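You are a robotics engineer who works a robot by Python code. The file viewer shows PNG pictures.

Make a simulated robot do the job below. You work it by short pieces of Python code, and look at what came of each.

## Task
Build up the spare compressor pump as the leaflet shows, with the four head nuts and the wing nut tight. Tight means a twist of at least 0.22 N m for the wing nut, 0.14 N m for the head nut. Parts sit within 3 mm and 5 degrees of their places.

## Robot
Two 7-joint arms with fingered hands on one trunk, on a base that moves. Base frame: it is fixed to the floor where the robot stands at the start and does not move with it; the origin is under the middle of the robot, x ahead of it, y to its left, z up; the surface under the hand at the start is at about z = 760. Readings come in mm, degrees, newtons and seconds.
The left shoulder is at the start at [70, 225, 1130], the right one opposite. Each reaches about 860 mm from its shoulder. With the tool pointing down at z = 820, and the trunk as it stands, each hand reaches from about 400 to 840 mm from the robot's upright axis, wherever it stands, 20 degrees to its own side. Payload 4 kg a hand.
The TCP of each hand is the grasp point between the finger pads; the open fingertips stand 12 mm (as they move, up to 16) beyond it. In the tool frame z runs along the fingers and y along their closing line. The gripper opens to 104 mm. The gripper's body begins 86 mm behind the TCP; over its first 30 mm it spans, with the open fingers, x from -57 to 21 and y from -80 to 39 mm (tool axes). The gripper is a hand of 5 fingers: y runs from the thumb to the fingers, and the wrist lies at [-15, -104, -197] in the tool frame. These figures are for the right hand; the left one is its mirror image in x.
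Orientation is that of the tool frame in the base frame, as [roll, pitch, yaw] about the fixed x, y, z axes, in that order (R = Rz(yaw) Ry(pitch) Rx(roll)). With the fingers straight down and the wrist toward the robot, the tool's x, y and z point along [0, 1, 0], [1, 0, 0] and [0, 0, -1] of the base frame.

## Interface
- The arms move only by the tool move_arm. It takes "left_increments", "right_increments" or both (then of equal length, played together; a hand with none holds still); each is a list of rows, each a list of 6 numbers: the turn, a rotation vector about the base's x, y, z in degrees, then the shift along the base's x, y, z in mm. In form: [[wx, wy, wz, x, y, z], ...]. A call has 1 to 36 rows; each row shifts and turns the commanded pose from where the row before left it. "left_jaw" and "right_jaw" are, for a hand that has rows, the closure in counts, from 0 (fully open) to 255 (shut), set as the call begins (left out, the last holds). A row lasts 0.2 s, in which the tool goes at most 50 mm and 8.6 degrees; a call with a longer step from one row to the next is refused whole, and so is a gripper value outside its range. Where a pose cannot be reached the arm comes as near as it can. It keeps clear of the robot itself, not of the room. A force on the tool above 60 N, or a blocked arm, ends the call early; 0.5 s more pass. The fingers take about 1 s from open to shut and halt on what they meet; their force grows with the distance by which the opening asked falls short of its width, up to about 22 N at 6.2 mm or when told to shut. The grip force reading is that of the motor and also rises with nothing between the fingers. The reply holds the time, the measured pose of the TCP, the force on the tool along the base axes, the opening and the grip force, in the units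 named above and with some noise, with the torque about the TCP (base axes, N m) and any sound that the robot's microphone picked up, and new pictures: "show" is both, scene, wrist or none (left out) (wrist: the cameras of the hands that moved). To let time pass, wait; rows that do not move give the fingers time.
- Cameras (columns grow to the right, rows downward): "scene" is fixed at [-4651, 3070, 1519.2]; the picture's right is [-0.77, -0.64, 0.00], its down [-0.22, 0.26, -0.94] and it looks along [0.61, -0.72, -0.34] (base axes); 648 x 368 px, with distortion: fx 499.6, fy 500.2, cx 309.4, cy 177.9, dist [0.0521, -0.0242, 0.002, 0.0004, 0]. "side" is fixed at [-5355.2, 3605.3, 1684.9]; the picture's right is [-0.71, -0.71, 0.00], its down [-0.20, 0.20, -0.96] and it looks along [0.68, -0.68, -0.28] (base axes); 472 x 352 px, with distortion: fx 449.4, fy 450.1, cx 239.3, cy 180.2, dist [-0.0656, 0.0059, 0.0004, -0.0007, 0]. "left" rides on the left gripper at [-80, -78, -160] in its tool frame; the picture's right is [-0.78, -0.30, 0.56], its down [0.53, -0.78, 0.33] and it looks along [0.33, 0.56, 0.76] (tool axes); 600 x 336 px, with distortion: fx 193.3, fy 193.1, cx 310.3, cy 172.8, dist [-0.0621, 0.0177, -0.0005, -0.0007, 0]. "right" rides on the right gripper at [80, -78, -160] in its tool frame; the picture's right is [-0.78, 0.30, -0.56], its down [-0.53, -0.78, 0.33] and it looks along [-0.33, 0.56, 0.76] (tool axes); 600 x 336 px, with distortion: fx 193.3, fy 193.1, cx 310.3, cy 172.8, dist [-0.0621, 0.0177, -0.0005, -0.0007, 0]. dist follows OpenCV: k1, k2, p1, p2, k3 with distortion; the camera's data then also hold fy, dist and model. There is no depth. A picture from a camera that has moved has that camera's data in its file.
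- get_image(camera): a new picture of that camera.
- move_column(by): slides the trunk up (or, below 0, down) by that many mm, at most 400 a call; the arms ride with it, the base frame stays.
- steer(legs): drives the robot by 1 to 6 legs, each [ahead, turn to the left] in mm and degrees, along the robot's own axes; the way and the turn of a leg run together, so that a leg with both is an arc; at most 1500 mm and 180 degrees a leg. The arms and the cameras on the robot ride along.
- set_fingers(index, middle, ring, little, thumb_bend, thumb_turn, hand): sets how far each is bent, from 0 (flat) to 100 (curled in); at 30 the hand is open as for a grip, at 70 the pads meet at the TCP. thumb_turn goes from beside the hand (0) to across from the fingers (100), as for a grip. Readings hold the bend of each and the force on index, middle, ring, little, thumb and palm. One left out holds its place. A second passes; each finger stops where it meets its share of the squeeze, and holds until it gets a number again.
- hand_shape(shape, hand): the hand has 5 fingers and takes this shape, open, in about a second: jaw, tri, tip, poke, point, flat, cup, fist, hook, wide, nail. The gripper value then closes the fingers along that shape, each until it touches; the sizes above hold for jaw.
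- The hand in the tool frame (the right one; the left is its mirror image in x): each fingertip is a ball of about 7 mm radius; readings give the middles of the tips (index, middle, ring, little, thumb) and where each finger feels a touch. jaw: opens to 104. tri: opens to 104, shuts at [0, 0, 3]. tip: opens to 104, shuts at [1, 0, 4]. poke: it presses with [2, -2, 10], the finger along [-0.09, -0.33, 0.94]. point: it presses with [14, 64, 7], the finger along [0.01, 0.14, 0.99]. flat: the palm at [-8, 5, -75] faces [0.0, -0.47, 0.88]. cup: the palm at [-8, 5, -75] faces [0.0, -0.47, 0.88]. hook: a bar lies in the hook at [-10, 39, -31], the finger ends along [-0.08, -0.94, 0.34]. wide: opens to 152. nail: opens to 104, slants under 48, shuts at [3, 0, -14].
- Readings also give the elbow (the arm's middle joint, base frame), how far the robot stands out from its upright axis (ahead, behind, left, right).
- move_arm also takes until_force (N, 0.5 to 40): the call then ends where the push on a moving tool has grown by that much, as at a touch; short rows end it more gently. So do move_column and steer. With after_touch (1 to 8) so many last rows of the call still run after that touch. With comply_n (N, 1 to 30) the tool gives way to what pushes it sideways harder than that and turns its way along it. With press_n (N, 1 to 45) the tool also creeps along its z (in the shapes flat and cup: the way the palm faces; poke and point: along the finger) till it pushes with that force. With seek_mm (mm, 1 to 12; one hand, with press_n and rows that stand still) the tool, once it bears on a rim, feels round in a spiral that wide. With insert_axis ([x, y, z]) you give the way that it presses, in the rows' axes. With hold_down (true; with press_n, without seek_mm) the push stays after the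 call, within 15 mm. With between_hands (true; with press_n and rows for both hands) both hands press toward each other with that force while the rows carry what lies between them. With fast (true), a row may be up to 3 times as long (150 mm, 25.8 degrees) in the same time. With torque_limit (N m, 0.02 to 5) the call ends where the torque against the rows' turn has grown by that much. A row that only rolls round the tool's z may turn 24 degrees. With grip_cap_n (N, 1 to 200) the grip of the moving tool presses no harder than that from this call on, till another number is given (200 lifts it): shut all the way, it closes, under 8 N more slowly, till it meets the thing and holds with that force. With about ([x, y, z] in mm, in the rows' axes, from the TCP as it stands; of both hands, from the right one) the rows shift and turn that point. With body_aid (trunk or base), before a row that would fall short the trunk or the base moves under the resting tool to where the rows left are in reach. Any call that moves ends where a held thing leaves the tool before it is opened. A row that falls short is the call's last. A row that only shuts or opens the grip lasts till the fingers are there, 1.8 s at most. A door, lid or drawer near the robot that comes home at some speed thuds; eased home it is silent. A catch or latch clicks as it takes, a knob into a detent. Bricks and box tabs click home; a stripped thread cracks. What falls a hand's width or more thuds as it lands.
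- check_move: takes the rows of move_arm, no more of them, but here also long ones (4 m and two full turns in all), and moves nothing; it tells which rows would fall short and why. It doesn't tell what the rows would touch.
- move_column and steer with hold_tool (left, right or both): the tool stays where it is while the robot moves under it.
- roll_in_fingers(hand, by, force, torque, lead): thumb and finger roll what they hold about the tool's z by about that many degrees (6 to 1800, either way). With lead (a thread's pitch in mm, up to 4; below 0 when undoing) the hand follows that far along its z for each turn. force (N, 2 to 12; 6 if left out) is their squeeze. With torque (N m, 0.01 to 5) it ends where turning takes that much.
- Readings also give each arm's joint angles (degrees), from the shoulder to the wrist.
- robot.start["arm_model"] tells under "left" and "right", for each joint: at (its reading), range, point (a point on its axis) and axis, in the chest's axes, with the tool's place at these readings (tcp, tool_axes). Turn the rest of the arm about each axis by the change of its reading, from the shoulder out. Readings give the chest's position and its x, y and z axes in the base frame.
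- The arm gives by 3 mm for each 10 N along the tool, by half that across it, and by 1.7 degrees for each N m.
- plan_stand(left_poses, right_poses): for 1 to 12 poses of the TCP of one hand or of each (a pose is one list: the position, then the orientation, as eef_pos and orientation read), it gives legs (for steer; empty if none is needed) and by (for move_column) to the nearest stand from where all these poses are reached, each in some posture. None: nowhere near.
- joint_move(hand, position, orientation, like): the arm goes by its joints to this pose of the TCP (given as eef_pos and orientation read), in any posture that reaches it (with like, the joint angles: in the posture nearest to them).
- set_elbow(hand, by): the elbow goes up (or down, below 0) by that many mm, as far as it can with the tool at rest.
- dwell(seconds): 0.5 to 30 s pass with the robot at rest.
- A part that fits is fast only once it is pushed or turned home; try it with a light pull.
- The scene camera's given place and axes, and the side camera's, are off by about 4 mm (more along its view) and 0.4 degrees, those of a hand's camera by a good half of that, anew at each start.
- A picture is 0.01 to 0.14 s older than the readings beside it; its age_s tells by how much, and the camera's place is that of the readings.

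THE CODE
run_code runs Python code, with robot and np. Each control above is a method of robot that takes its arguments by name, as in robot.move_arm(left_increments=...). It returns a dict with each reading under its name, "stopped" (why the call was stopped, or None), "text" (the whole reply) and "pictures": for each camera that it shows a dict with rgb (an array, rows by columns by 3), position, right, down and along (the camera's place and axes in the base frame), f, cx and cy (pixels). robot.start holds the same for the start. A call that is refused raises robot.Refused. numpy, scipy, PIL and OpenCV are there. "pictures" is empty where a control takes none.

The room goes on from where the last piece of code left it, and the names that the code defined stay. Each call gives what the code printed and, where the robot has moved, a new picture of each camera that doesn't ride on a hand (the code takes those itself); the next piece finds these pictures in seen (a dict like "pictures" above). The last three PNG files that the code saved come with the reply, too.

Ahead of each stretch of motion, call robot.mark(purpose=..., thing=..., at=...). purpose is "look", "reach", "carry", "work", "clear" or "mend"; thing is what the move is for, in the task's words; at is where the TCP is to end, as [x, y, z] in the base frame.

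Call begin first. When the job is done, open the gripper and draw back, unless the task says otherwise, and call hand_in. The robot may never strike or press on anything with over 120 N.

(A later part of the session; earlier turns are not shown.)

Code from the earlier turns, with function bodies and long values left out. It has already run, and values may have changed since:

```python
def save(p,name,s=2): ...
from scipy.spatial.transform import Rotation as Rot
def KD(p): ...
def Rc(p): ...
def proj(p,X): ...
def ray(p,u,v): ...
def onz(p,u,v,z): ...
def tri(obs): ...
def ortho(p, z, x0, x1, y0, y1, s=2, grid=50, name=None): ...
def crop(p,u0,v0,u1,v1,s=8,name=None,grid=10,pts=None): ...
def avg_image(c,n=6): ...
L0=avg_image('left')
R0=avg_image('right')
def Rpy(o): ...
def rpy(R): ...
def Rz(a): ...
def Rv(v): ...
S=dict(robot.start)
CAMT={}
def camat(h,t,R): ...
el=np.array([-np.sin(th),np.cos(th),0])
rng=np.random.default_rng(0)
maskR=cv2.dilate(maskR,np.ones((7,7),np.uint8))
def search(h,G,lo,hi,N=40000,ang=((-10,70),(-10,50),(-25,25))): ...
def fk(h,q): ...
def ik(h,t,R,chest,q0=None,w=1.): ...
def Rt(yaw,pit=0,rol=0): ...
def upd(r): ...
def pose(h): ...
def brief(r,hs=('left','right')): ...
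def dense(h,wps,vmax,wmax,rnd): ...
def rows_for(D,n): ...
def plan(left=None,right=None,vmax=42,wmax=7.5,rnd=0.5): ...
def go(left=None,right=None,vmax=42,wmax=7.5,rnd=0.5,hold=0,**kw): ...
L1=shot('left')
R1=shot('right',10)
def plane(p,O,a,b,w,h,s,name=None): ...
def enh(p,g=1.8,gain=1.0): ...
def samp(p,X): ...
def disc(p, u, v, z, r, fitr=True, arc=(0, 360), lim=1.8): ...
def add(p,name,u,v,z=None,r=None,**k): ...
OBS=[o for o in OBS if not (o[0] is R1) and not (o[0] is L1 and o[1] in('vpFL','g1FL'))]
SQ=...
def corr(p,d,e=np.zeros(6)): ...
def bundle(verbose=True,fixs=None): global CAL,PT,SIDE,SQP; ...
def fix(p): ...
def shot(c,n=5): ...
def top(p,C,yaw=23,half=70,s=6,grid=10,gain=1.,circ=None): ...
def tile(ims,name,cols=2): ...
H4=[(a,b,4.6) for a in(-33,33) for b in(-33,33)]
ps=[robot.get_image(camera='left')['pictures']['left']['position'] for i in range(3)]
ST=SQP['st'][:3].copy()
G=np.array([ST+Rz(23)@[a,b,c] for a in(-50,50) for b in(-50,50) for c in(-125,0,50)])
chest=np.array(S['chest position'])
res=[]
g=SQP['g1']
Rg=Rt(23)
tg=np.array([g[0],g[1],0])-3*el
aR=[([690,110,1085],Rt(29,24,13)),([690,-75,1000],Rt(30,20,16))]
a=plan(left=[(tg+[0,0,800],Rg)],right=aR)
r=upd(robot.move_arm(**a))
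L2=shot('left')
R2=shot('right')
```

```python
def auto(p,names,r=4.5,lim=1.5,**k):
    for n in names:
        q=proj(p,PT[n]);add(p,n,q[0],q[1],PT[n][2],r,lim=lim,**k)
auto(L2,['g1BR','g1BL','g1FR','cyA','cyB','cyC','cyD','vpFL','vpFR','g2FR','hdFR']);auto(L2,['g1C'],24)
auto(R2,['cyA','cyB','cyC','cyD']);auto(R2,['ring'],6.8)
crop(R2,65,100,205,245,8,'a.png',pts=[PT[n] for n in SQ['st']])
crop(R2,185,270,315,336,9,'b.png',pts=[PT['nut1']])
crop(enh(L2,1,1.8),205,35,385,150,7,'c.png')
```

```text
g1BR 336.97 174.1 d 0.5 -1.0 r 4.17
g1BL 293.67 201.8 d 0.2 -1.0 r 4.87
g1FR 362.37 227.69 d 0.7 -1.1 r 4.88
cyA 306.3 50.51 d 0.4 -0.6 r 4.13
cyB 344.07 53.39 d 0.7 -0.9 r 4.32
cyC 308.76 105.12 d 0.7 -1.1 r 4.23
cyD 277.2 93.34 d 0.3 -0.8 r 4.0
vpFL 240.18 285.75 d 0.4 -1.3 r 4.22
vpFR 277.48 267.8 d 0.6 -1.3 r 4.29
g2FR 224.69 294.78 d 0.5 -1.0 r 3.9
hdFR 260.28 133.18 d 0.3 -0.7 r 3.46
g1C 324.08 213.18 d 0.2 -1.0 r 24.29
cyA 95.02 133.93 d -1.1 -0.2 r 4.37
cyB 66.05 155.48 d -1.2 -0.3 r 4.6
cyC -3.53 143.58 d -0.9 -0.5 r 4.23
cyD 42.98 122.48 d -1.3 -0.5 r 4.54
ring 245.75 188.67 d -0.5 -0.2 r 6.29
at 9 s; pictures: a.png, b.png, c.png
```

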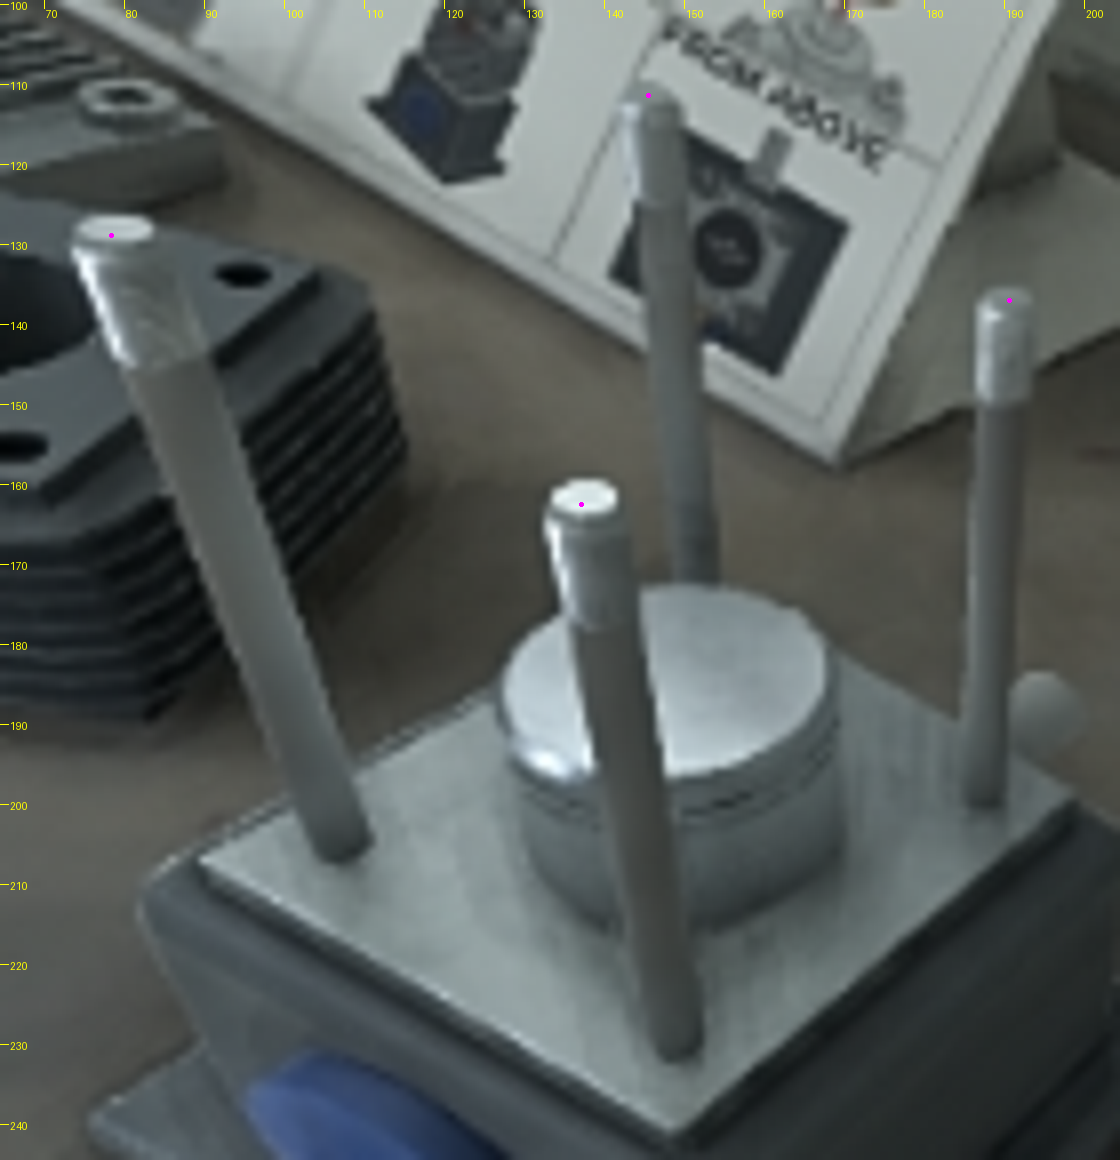

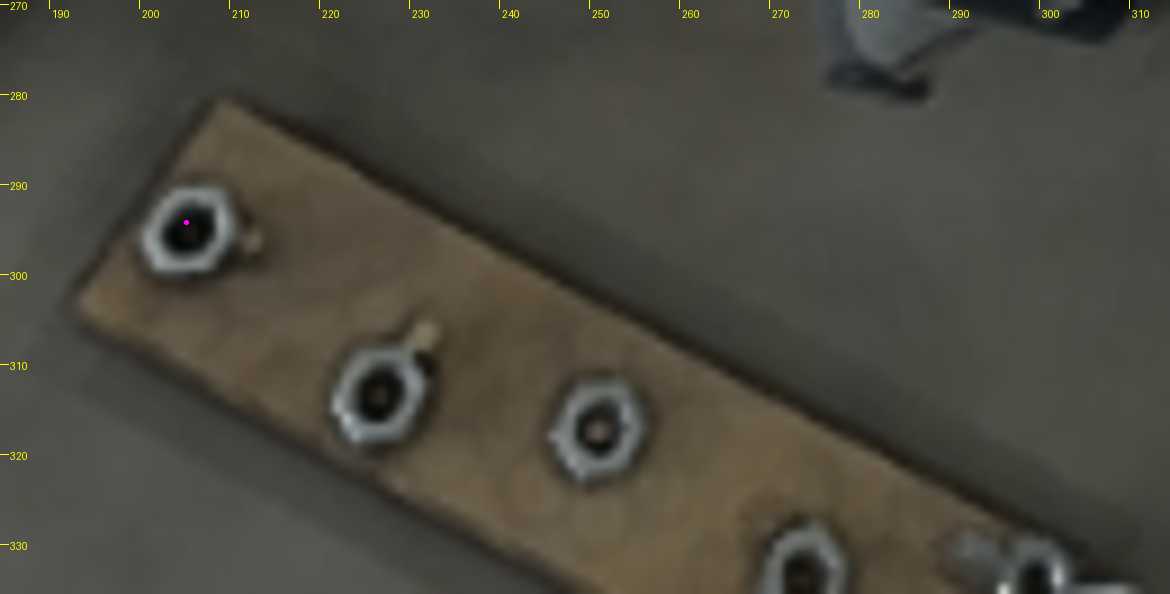

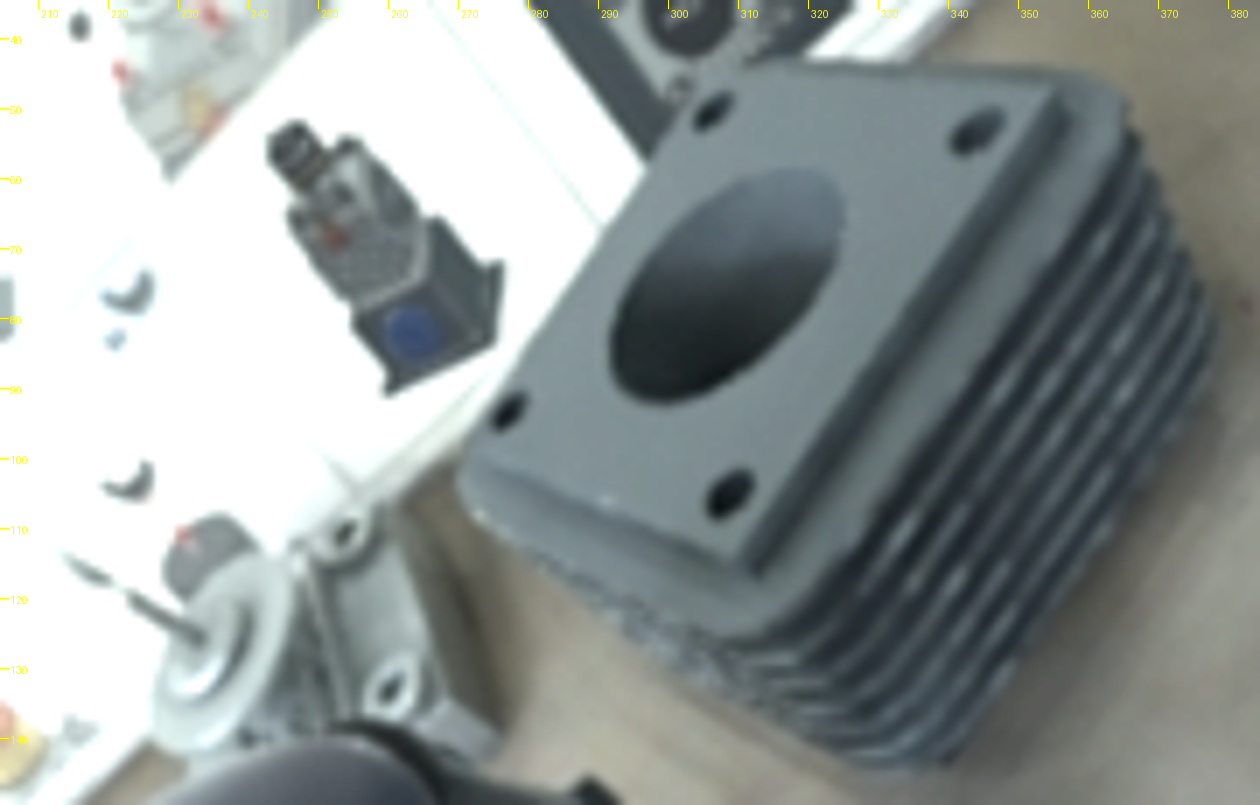

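```python
OBS=[o for o in OBS if not (o[0] is R2 and o[1]=='cyC') and not (o[0] is L0 and o[1] in ('stFL','ring')) and not (o[0] is L1 and o[1]=='hdBR')]
add(R2,'stFL',78.7,128.1,978,3.2,lim=.6);add(R2,'stFR',137.4,161.6,978,3.2,lim=.6);add(R2,'stBR',190.3,136.7);add(R2,'dFL',89,207);add(R2,'nut1',205.3,295,780,3.5);add(R2,'lfBR',169.5,158)
add(L2,'hdBR',253.7,110.5);add(R2,'hdBR',80.3,111.5)
bundle()
print(pose('left'))
```

```text
stFL 79.09 128.02 d 0.4 -0.1 r 2.87
stFR 137.65 161.64 d 0.3 0.0 r 3.0
nut1 205.52 295.08 d 0.2 0.1 r 4.04
g1BR(0.0,0.0) g1BL(-0.0,-0.1) g1FR(0.0,0.0) g1FL(-0.0,0.4) g1C(0.1,0.1) cyA(0.1,0.0) cyB(0.2,0.1) cyC(0.1,-0.1) cyD(0.1,0.1) vpBR(-0.1,-0.0) vpBL(-0.0,-0.1) vpFR(-0.1,-0.0) vpFL(-0.0,-0.2) g2BR(0.1,-0.0) g2BL(0.1,-0.1) g2FR(-0.1,-0.0) hdBR(0.1,0.1) hdFR(-0.0,-0.1) hdFL(0.1,0.1) stBL(-0.1,-0.1) stBR(-0.5,0.1) stFR(0.1,0.1) nut1(-0.0,0.1) dFL(0.2,0.1) lfBR(-0.1,-0.3)
g1BR(-0.1,-0.1) g1BL(0.0,-0.1) g1FR(0.2,-0.1) g1C(-0.1,-0.1) cyA(0.0,-0.0) cyB(-0.2,0.1) cyC(-0.0,-0.1) cyD(0.1,-0.2) vpBR(0.0,-0.1) g2BL(0.0,0.1) g2FR(-0.1,0.0) g2FL(-0.0,0.0) vpFL(-0.0,0.0) g1FL(0.0,0.1) lfBR(0.2,0.2)
cyB(-0.0,-0.0) stBL(0.1,-0.1) stBR(0.3,-0.2) stFR(-0.3,-0.2) stFL(0.1,0.4) nut1(0.2,0.1) ring(0.1,0.1) dFL(-0.2,0.2) lfBR(-0.2,-0.3)
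cyD(-0.1,-0.1) cyA(-0.1,-0.1) hdBL(0.2,0.3) hdBR(-0.3,0.2) hdFR(0.0,-0.2) ring(-0.0,-0.0) lfBR(0.1,0.1)
g1BR(-0.0,0.0) g1BL(0.1,0.0) g1FR(-0.1,0.0) cyA(0.1,-0.1) cyB(-0.0,-0.0) cyC(-0.1,0.1) cyD(0.1,-0.0) vpFL(0.1,0.2) vpFR(-0.0,0.1) g2FR(0.0,-0.0) hdFR(-0.1,-0.3) g1C(0.0,0.0) hdBR(-0.1,0.1)
cyA(0.1,0.0) cyB(0.1,0.1) cyD(-0.1,0.1) ring(-0.0,-0.1) stFL(-0.2,-0.0) stFR(-0.1,0.1) stBR(0.2,0.0) dFL(0.2,-0.1) nut1(-0.0,-0.1) lfBR(0.1,0.0) hdBR(0.0,-0.0)
cal [-0.02  0.79 -2.85 -0.06  0.16  0.12 -0.77  0.98 -3.86  0.18  0.29  0.01] 
sd [0.91 1.22 1.1  0.09 0.09 0.09 1.29 0.97 0.95 0.1  0.1  0.08] side 65.98 0.11
g1 [398.59 319.34 776.26  23.03] [1.02 0.96 1.39 0.15]
vp [356.5  418.72 782.43  23.12] [1.07 1.03 1.42 0.2 ]
g2 [314.21 518.09 775.73  22.9 ] [1.13 1.19 1.51 0.23]
hd [552.77 479.09 786.91  26.08] [1.06 1.04 1.44 0.16]
st [609.79 103.62 978.49  23.12] [0.94 0.88 1.24 0.15]
cy [547.61 309.04 832.51  49.49] [0.98 0.9  1.3  0.12]
{'dFL': [551.2, 127.2, 856.0], 'g1C': [398.8, 319.4, 774.8], 'lfBR': [705.3, 284.9, 764.1], 'nut1': [622.5, -37.4, 777.6], 'ring': [807.9, 117.7, 772.1]}
(array([400.1, 316. , 800. ]), array([[-0.4,  0.9, -0. ],
       [ 0.9,  0.4, -0. ],
       [-0. , -0. , -1. ]]))
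at 9 s; pictures: none, as the robot has not moved
```

```python
g=SQP['g1'];tg=np.array([g[0],g[1],0])-3*el
r=go(left=[(tg+[0,0,777],Rt(23))],vmax=8,until_force=4)
r=upd(robot.move_arm(left_increments=[[0]*6]*2,left_jaw=255,grip_cap_n=8));brief(r,['left']);print(r['left_fingertips'],r['left_bend'])
L3=shot('left');crop(enh(L3,1,1.8),235,125,385,295,6,'a.png')
```

```text
t 10.9 stopped None
  left [400.0, 316.5, 776.1] [-179.9, 0.1, 112.8] F [0.1, 0.3, -0.5] T [-0.02, -0.04, 0.01] w 103.9 g 0.0 ff [0.1, 0.1, 0.1, 0.0, 0.0, 0.0]
t 12.2 stopped None
  left [399.9, 316.7, 775.8] [-179.9, 0.0, 112.8] F [0.5, 0.2, -0.2] T [0.03, 0.0, 0.01] w 81.7 g 8.2 ff [4.3, 1.9, 1.9, 0.0, 7.9, 0.1]
[[-5.2, 50.3, 4.2], [11.0, 50.1, 3.2], [27.9, 48.7, -0.5], [42.1, 41.4, -12.6], [0.3, -48.5, 2.6]] [37.0, 37.0, 38.0, 44.0, 39.0, 98.0]
at 12 s; pictures: scene, side, a.png
```

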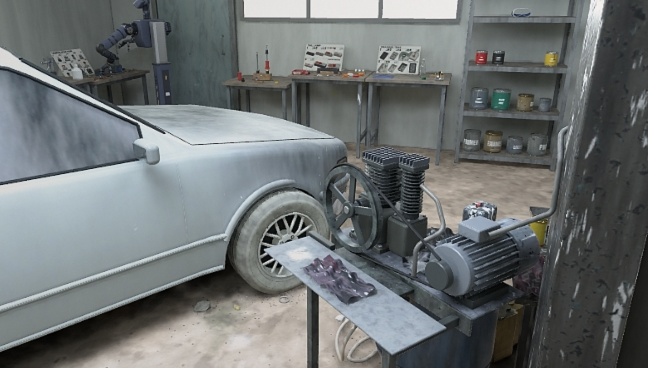

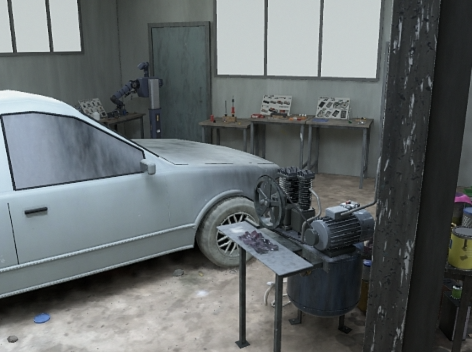

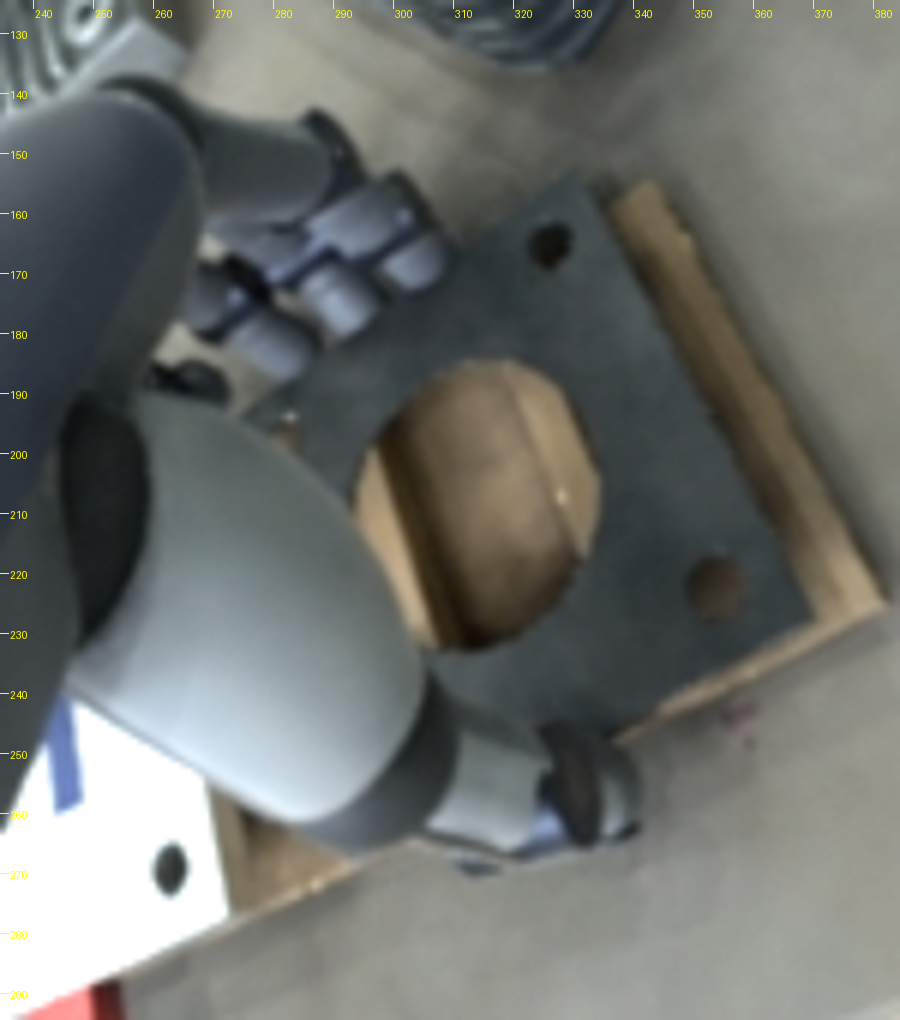

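```python
robot.mark(purpose='carry',thing='base gasket',at=[611,101,930])
t,R=pose('left')
r=go(left=[(t+[0,0,45],R)],vmax=15);print(r['left_fingertips'])
L4=shot('left');crop(enh(L4,1,1.8),235,125,385,295,6,'a.png')
def tool_top(p,C,yaw=None,**k):
    return top(p,p['tcp']+p['R']@C,rpy(p['R'])[2]-90 if yaw is None else yaw,**k)
tile([tool_top(L3,[3,0,0],gain=2.,s=5,circ=H4+[(0,0,24)]),tool_top(L4,[3,0,0],gain=2.,s=5,circ=H4+[(0,0,24)])],'b.png')
```

```text
t 13.6 stopped None
  left [399.7, 317.9, 821.3] [-179.9, 0.0, 112.8] F [0.3, 0.3, -0.9] T [0.0, 0.01, -0.02] w 81.8 g 7.9 ff [5.2, 1.7, 1.8, 0.0, 8.5, 0.0]
[[-5.6, 48.8, 3.5], [11.0, 50.1, 3.2], [28.2, 48.7, 0.1], [42.3, 43.0, -13.4], [0.3, -48.5, 2.6]]
at 14 s; pictures: scene, side, a.png, b.png
```

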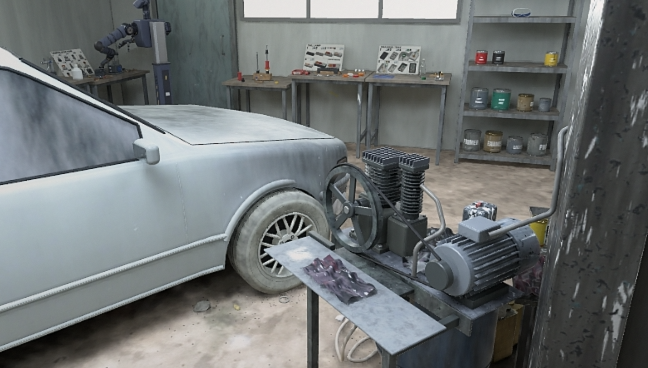

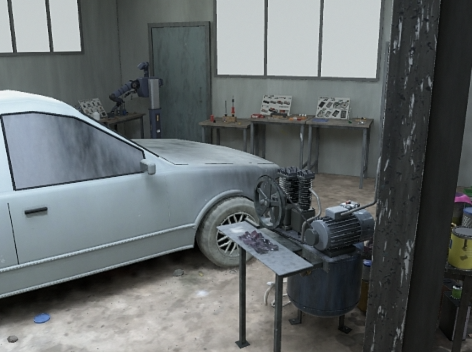

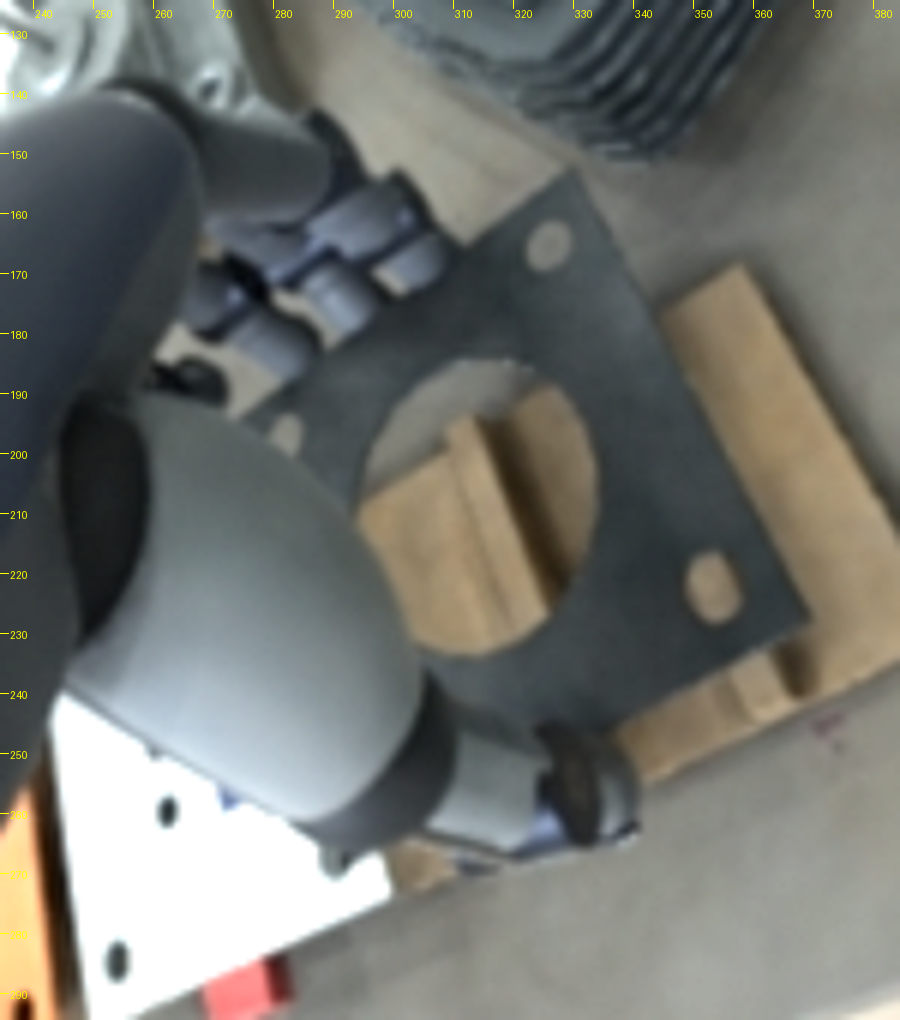

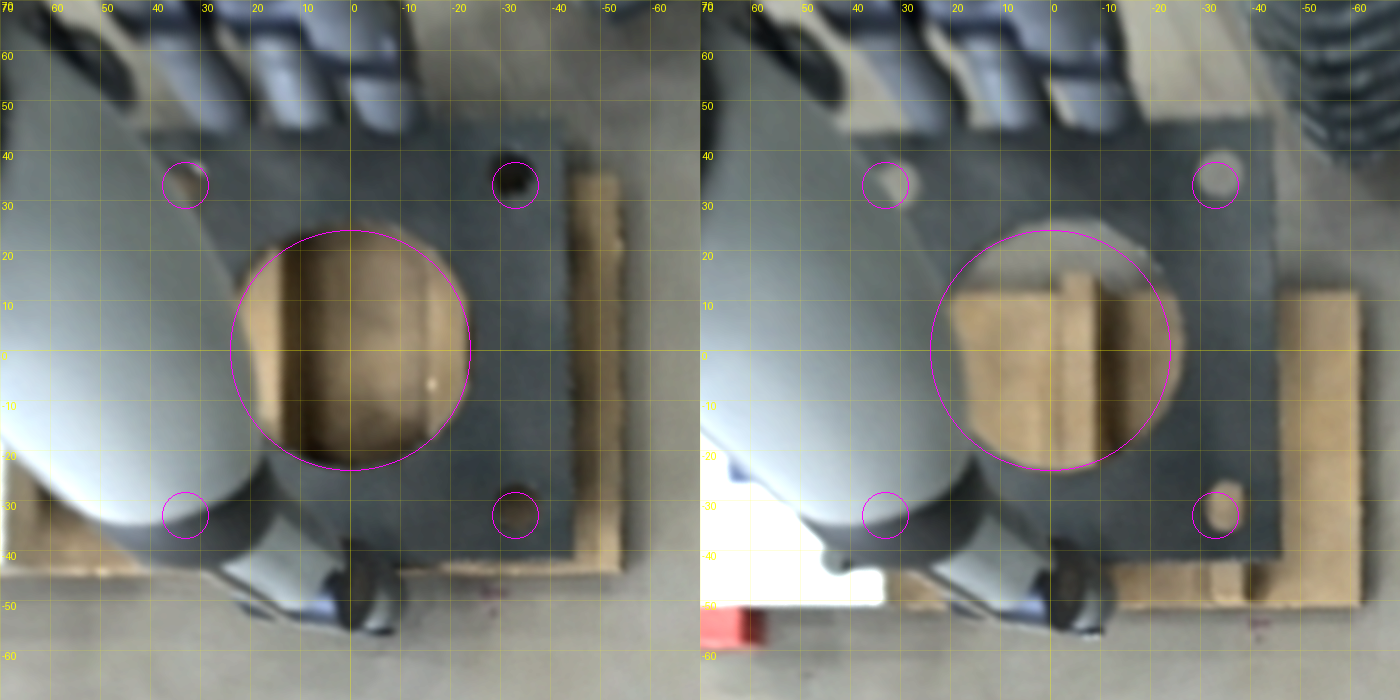

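```python
with np.printoptions(precision=2):
  for p in [L0,L1,L2,L3,L4,R0,R1,R2]:
    pos,M=p['raw'];print(p['hand'],p['R'].T@(pos-p['tcp']),Rot.from_matrix((M@p['R'])@CAMT[p['hand']][1].T).as_rotvec(degrees=True),p['tcp'])
print(r['text'])
```

```text
left [ -79.56  -77.92 -161.66] [0. 0. 0.] [ 439.7  334.6 1153.2]
left [ -79.48  -78.25 -160.4 ] [-0.03  0.04 -0.01] [397.  318.4 900.5]
left [ -79.89  -76.59 -160.23] [ 0.09  0.05 -0.11] [400.1 316.  800. ]
left [ -79.17  -76.95 -160.77] [-0.01  0.01 -0.05] [399.9 316.7 775.8]
left [ -81.18  -76.82 -160.97] [ 0.04 -0.05 -0.05] [399.7 317.9 821.3]
right [  82.16  -78.36 -158.44] [0. 0. 0.] [ 614.   -80.6 1160.8]
right [  80.36  -76.89 -159.36] [-0.14 -0.14  0.07] [ 700.   256.5 1039.3]
right [  81.21  -77.25 -160.89] [-0.1 -0.1  0. ] [689.2 -74.9 998.9]
time: 13.6
left_eef_pos: [399.7, 317.9, 821.3]
left_orientation: [-179.9, 0.0, 112.8]
left_contact_force: [0.3, 0.3, -0.9]
left_torque: [0.0, 0.01, -0.02]
left_grip_width: 81.8
left_grip_force: 7.9
left_shape: jaw
left_bend: [38.0, 37.0, 38.0, 44.0, 39.0, 98.0]
left_finger forces: [5.2, 1.7, 1.8, 0.0, 8.5, 0.0]
left_fingertips: [[-5.6, 48.8, 3.5], [11.0, 50.1, 3.2], [28.2, 48.7, 0.1], [42.3, 43.0, -13.4], [0.3, -48.5, 2.6]]
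left_touch: [[-7.5, 45.1, 1.2], [11.1, 43.9, 1.7], [26.9, 43.9, 1.0], -, [0.2, -43.3, 2.3]]
left_joint angles: [8.5, 65.5, -47.9, 125.0, 9.1, -70.6, 86.6]
left_elbow: [105.6, 517.9, 1104.7]
right_eef_pos: [689.0, -75.4, 1000.0]
right_orientation: [159.1, -14.9, 126.0]
right_contact_force: [0.0, 0.5, 0.4]
right_torque: [-0.06, 0.05, -0.02]
right_grip_width: 103.8
right_grip_force: 0.1
right_shape: jaw
right_bend: [30.0, 30.0, 30.0, 30.0, 30.0, 97.0]
right_finger forces: [0.0, 0.0, 0.0, 0.1, 0.1, 0.0]
right_fingertips: [[5.3, 57.7, 3.6], [-10.6, 59.7, 3.7], [-27.4, 59.2, 0.8], [-42.5, 57.4, -19.4], [0.0, -58.6, 1.9]]
right_joint angles: [79.2, 36.1, -92.4, 76.9, -88.3, 20.7, -172.1]
right_elbow: [342.9, -404.3, 1197.6]
left joints allow a turn about the tool's z of: [50.0, -90.0]
trunk travel left (down, up): [-745.0, 195.0]
robot x, y, heading: [-2.9, 2.7, 0.2]
stands out: [768.0, 270.0, 596.0, 472.0]
chest position: [1.3, 0.1, 1249.1]
chest axes: [[1.0, 0.0, -0.0001], [0.0, 1.0, -0.0001], [0.0001, 0.0001, 1.0]]
at 14 s; pictures: none, as the robot has not moved
```

```python
ST=SQP['st'][:3].copy();YAW=23.1;ef=Rz(YAW)[:,0];el=Rz(YAW)[:,1]
t,R=pose('left')
tp=ST+82*el;tp[2]=1005
r=go(left=[(t+[30,-15,90],R),([525,232,1000],R),(tp,R)],vmax=40)
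L5=shot('left');R5=shot('right');save(L5,'a.png');crop(R5,0,20,220,180,6,'b.png')
```

```text
t 16.0 stopped None
  left [577.6, 177.1, 1006.2] [179.9, -0.1, 112.9] F [0.1, -0.5, -0.5] T [-0.01, -0.02, 0.01] w 81.9 g 7.9 ff [4.7, 1.7, 2.0, 0.0, 8.2, 0.0]
at 16 s; pictures: scene, side, a.png, b.png
```

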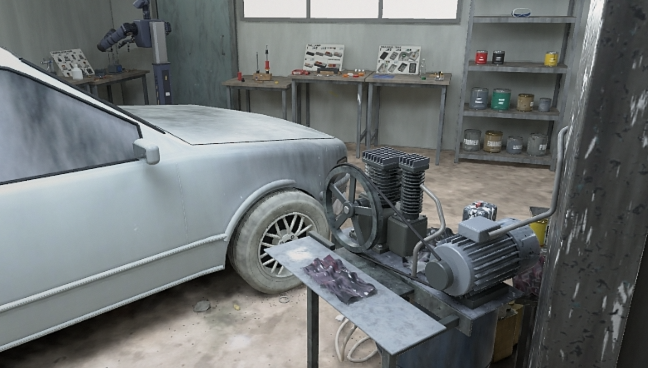

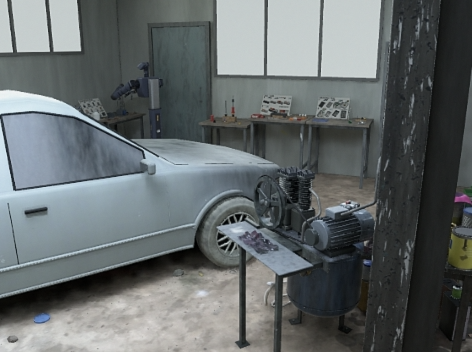

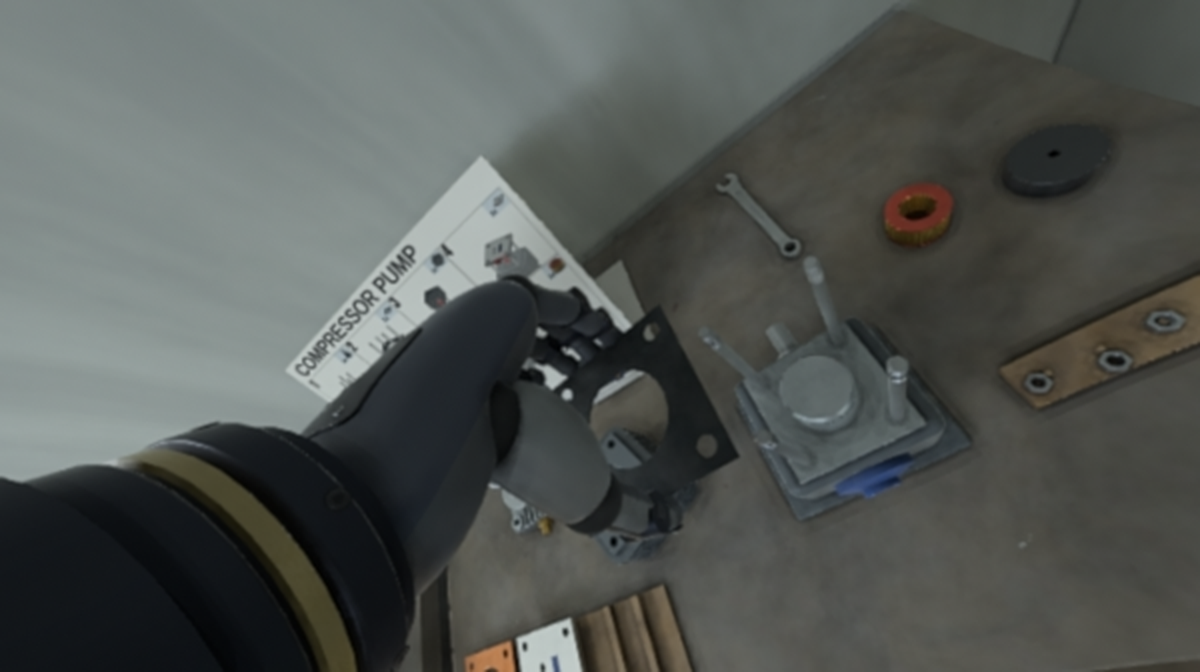

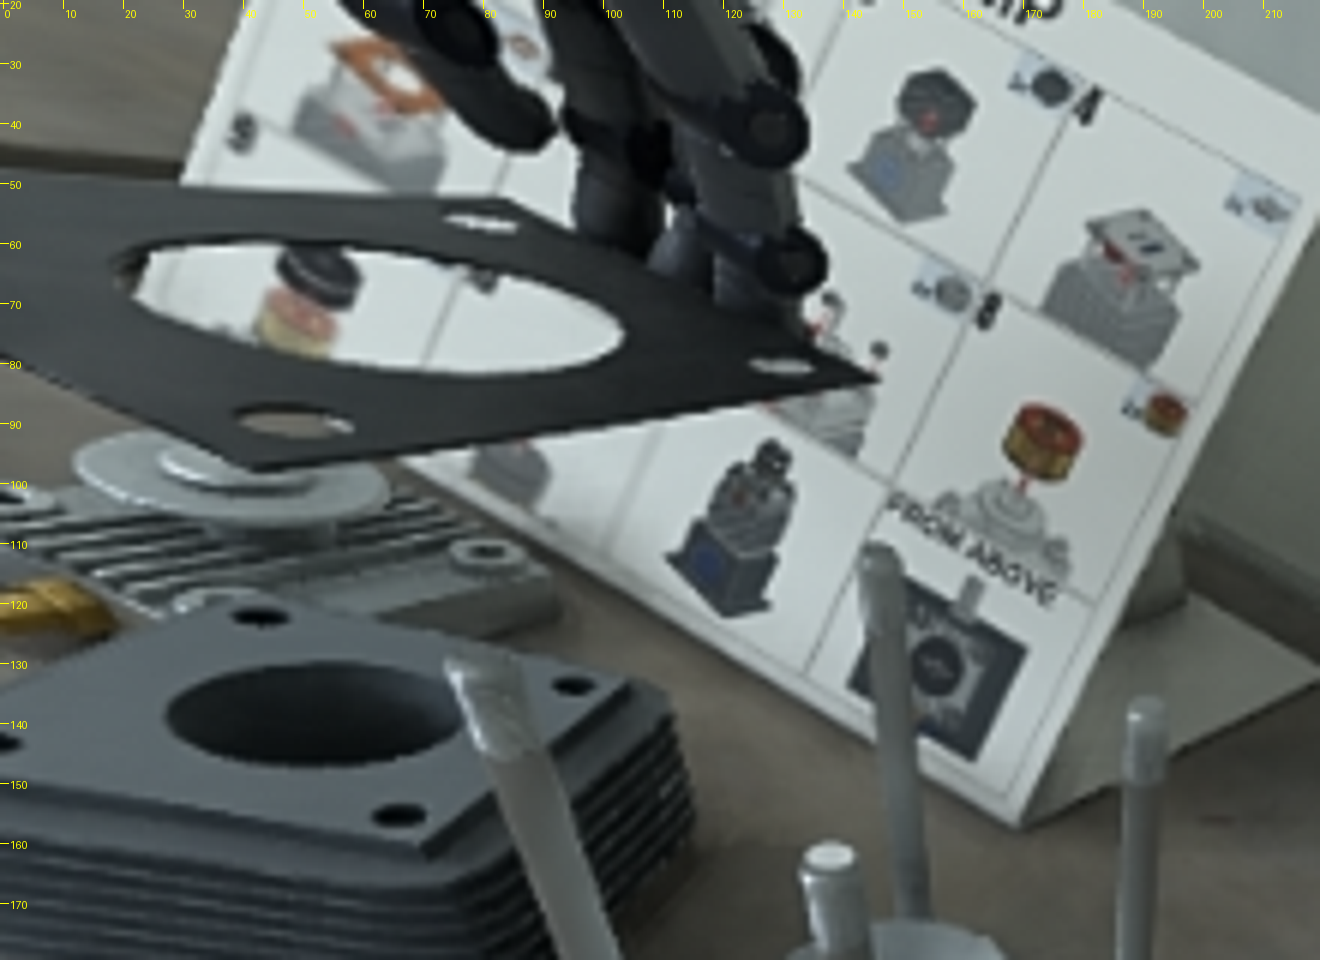

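```python
crop(enh(L5,1,1.7),335,120,495,270,8,'a.png',pts=[PT[n] for n in SQ['st']]+[PT['dFL']])
crop(enh(L5,1,2.0),265,140,380,260,9,'b.png')
crop(enh(R5,1,1.2),0,40,160,110,9,'c.png')
```

```text
at 16 s; pictures: a.png, b.png, c.png
```

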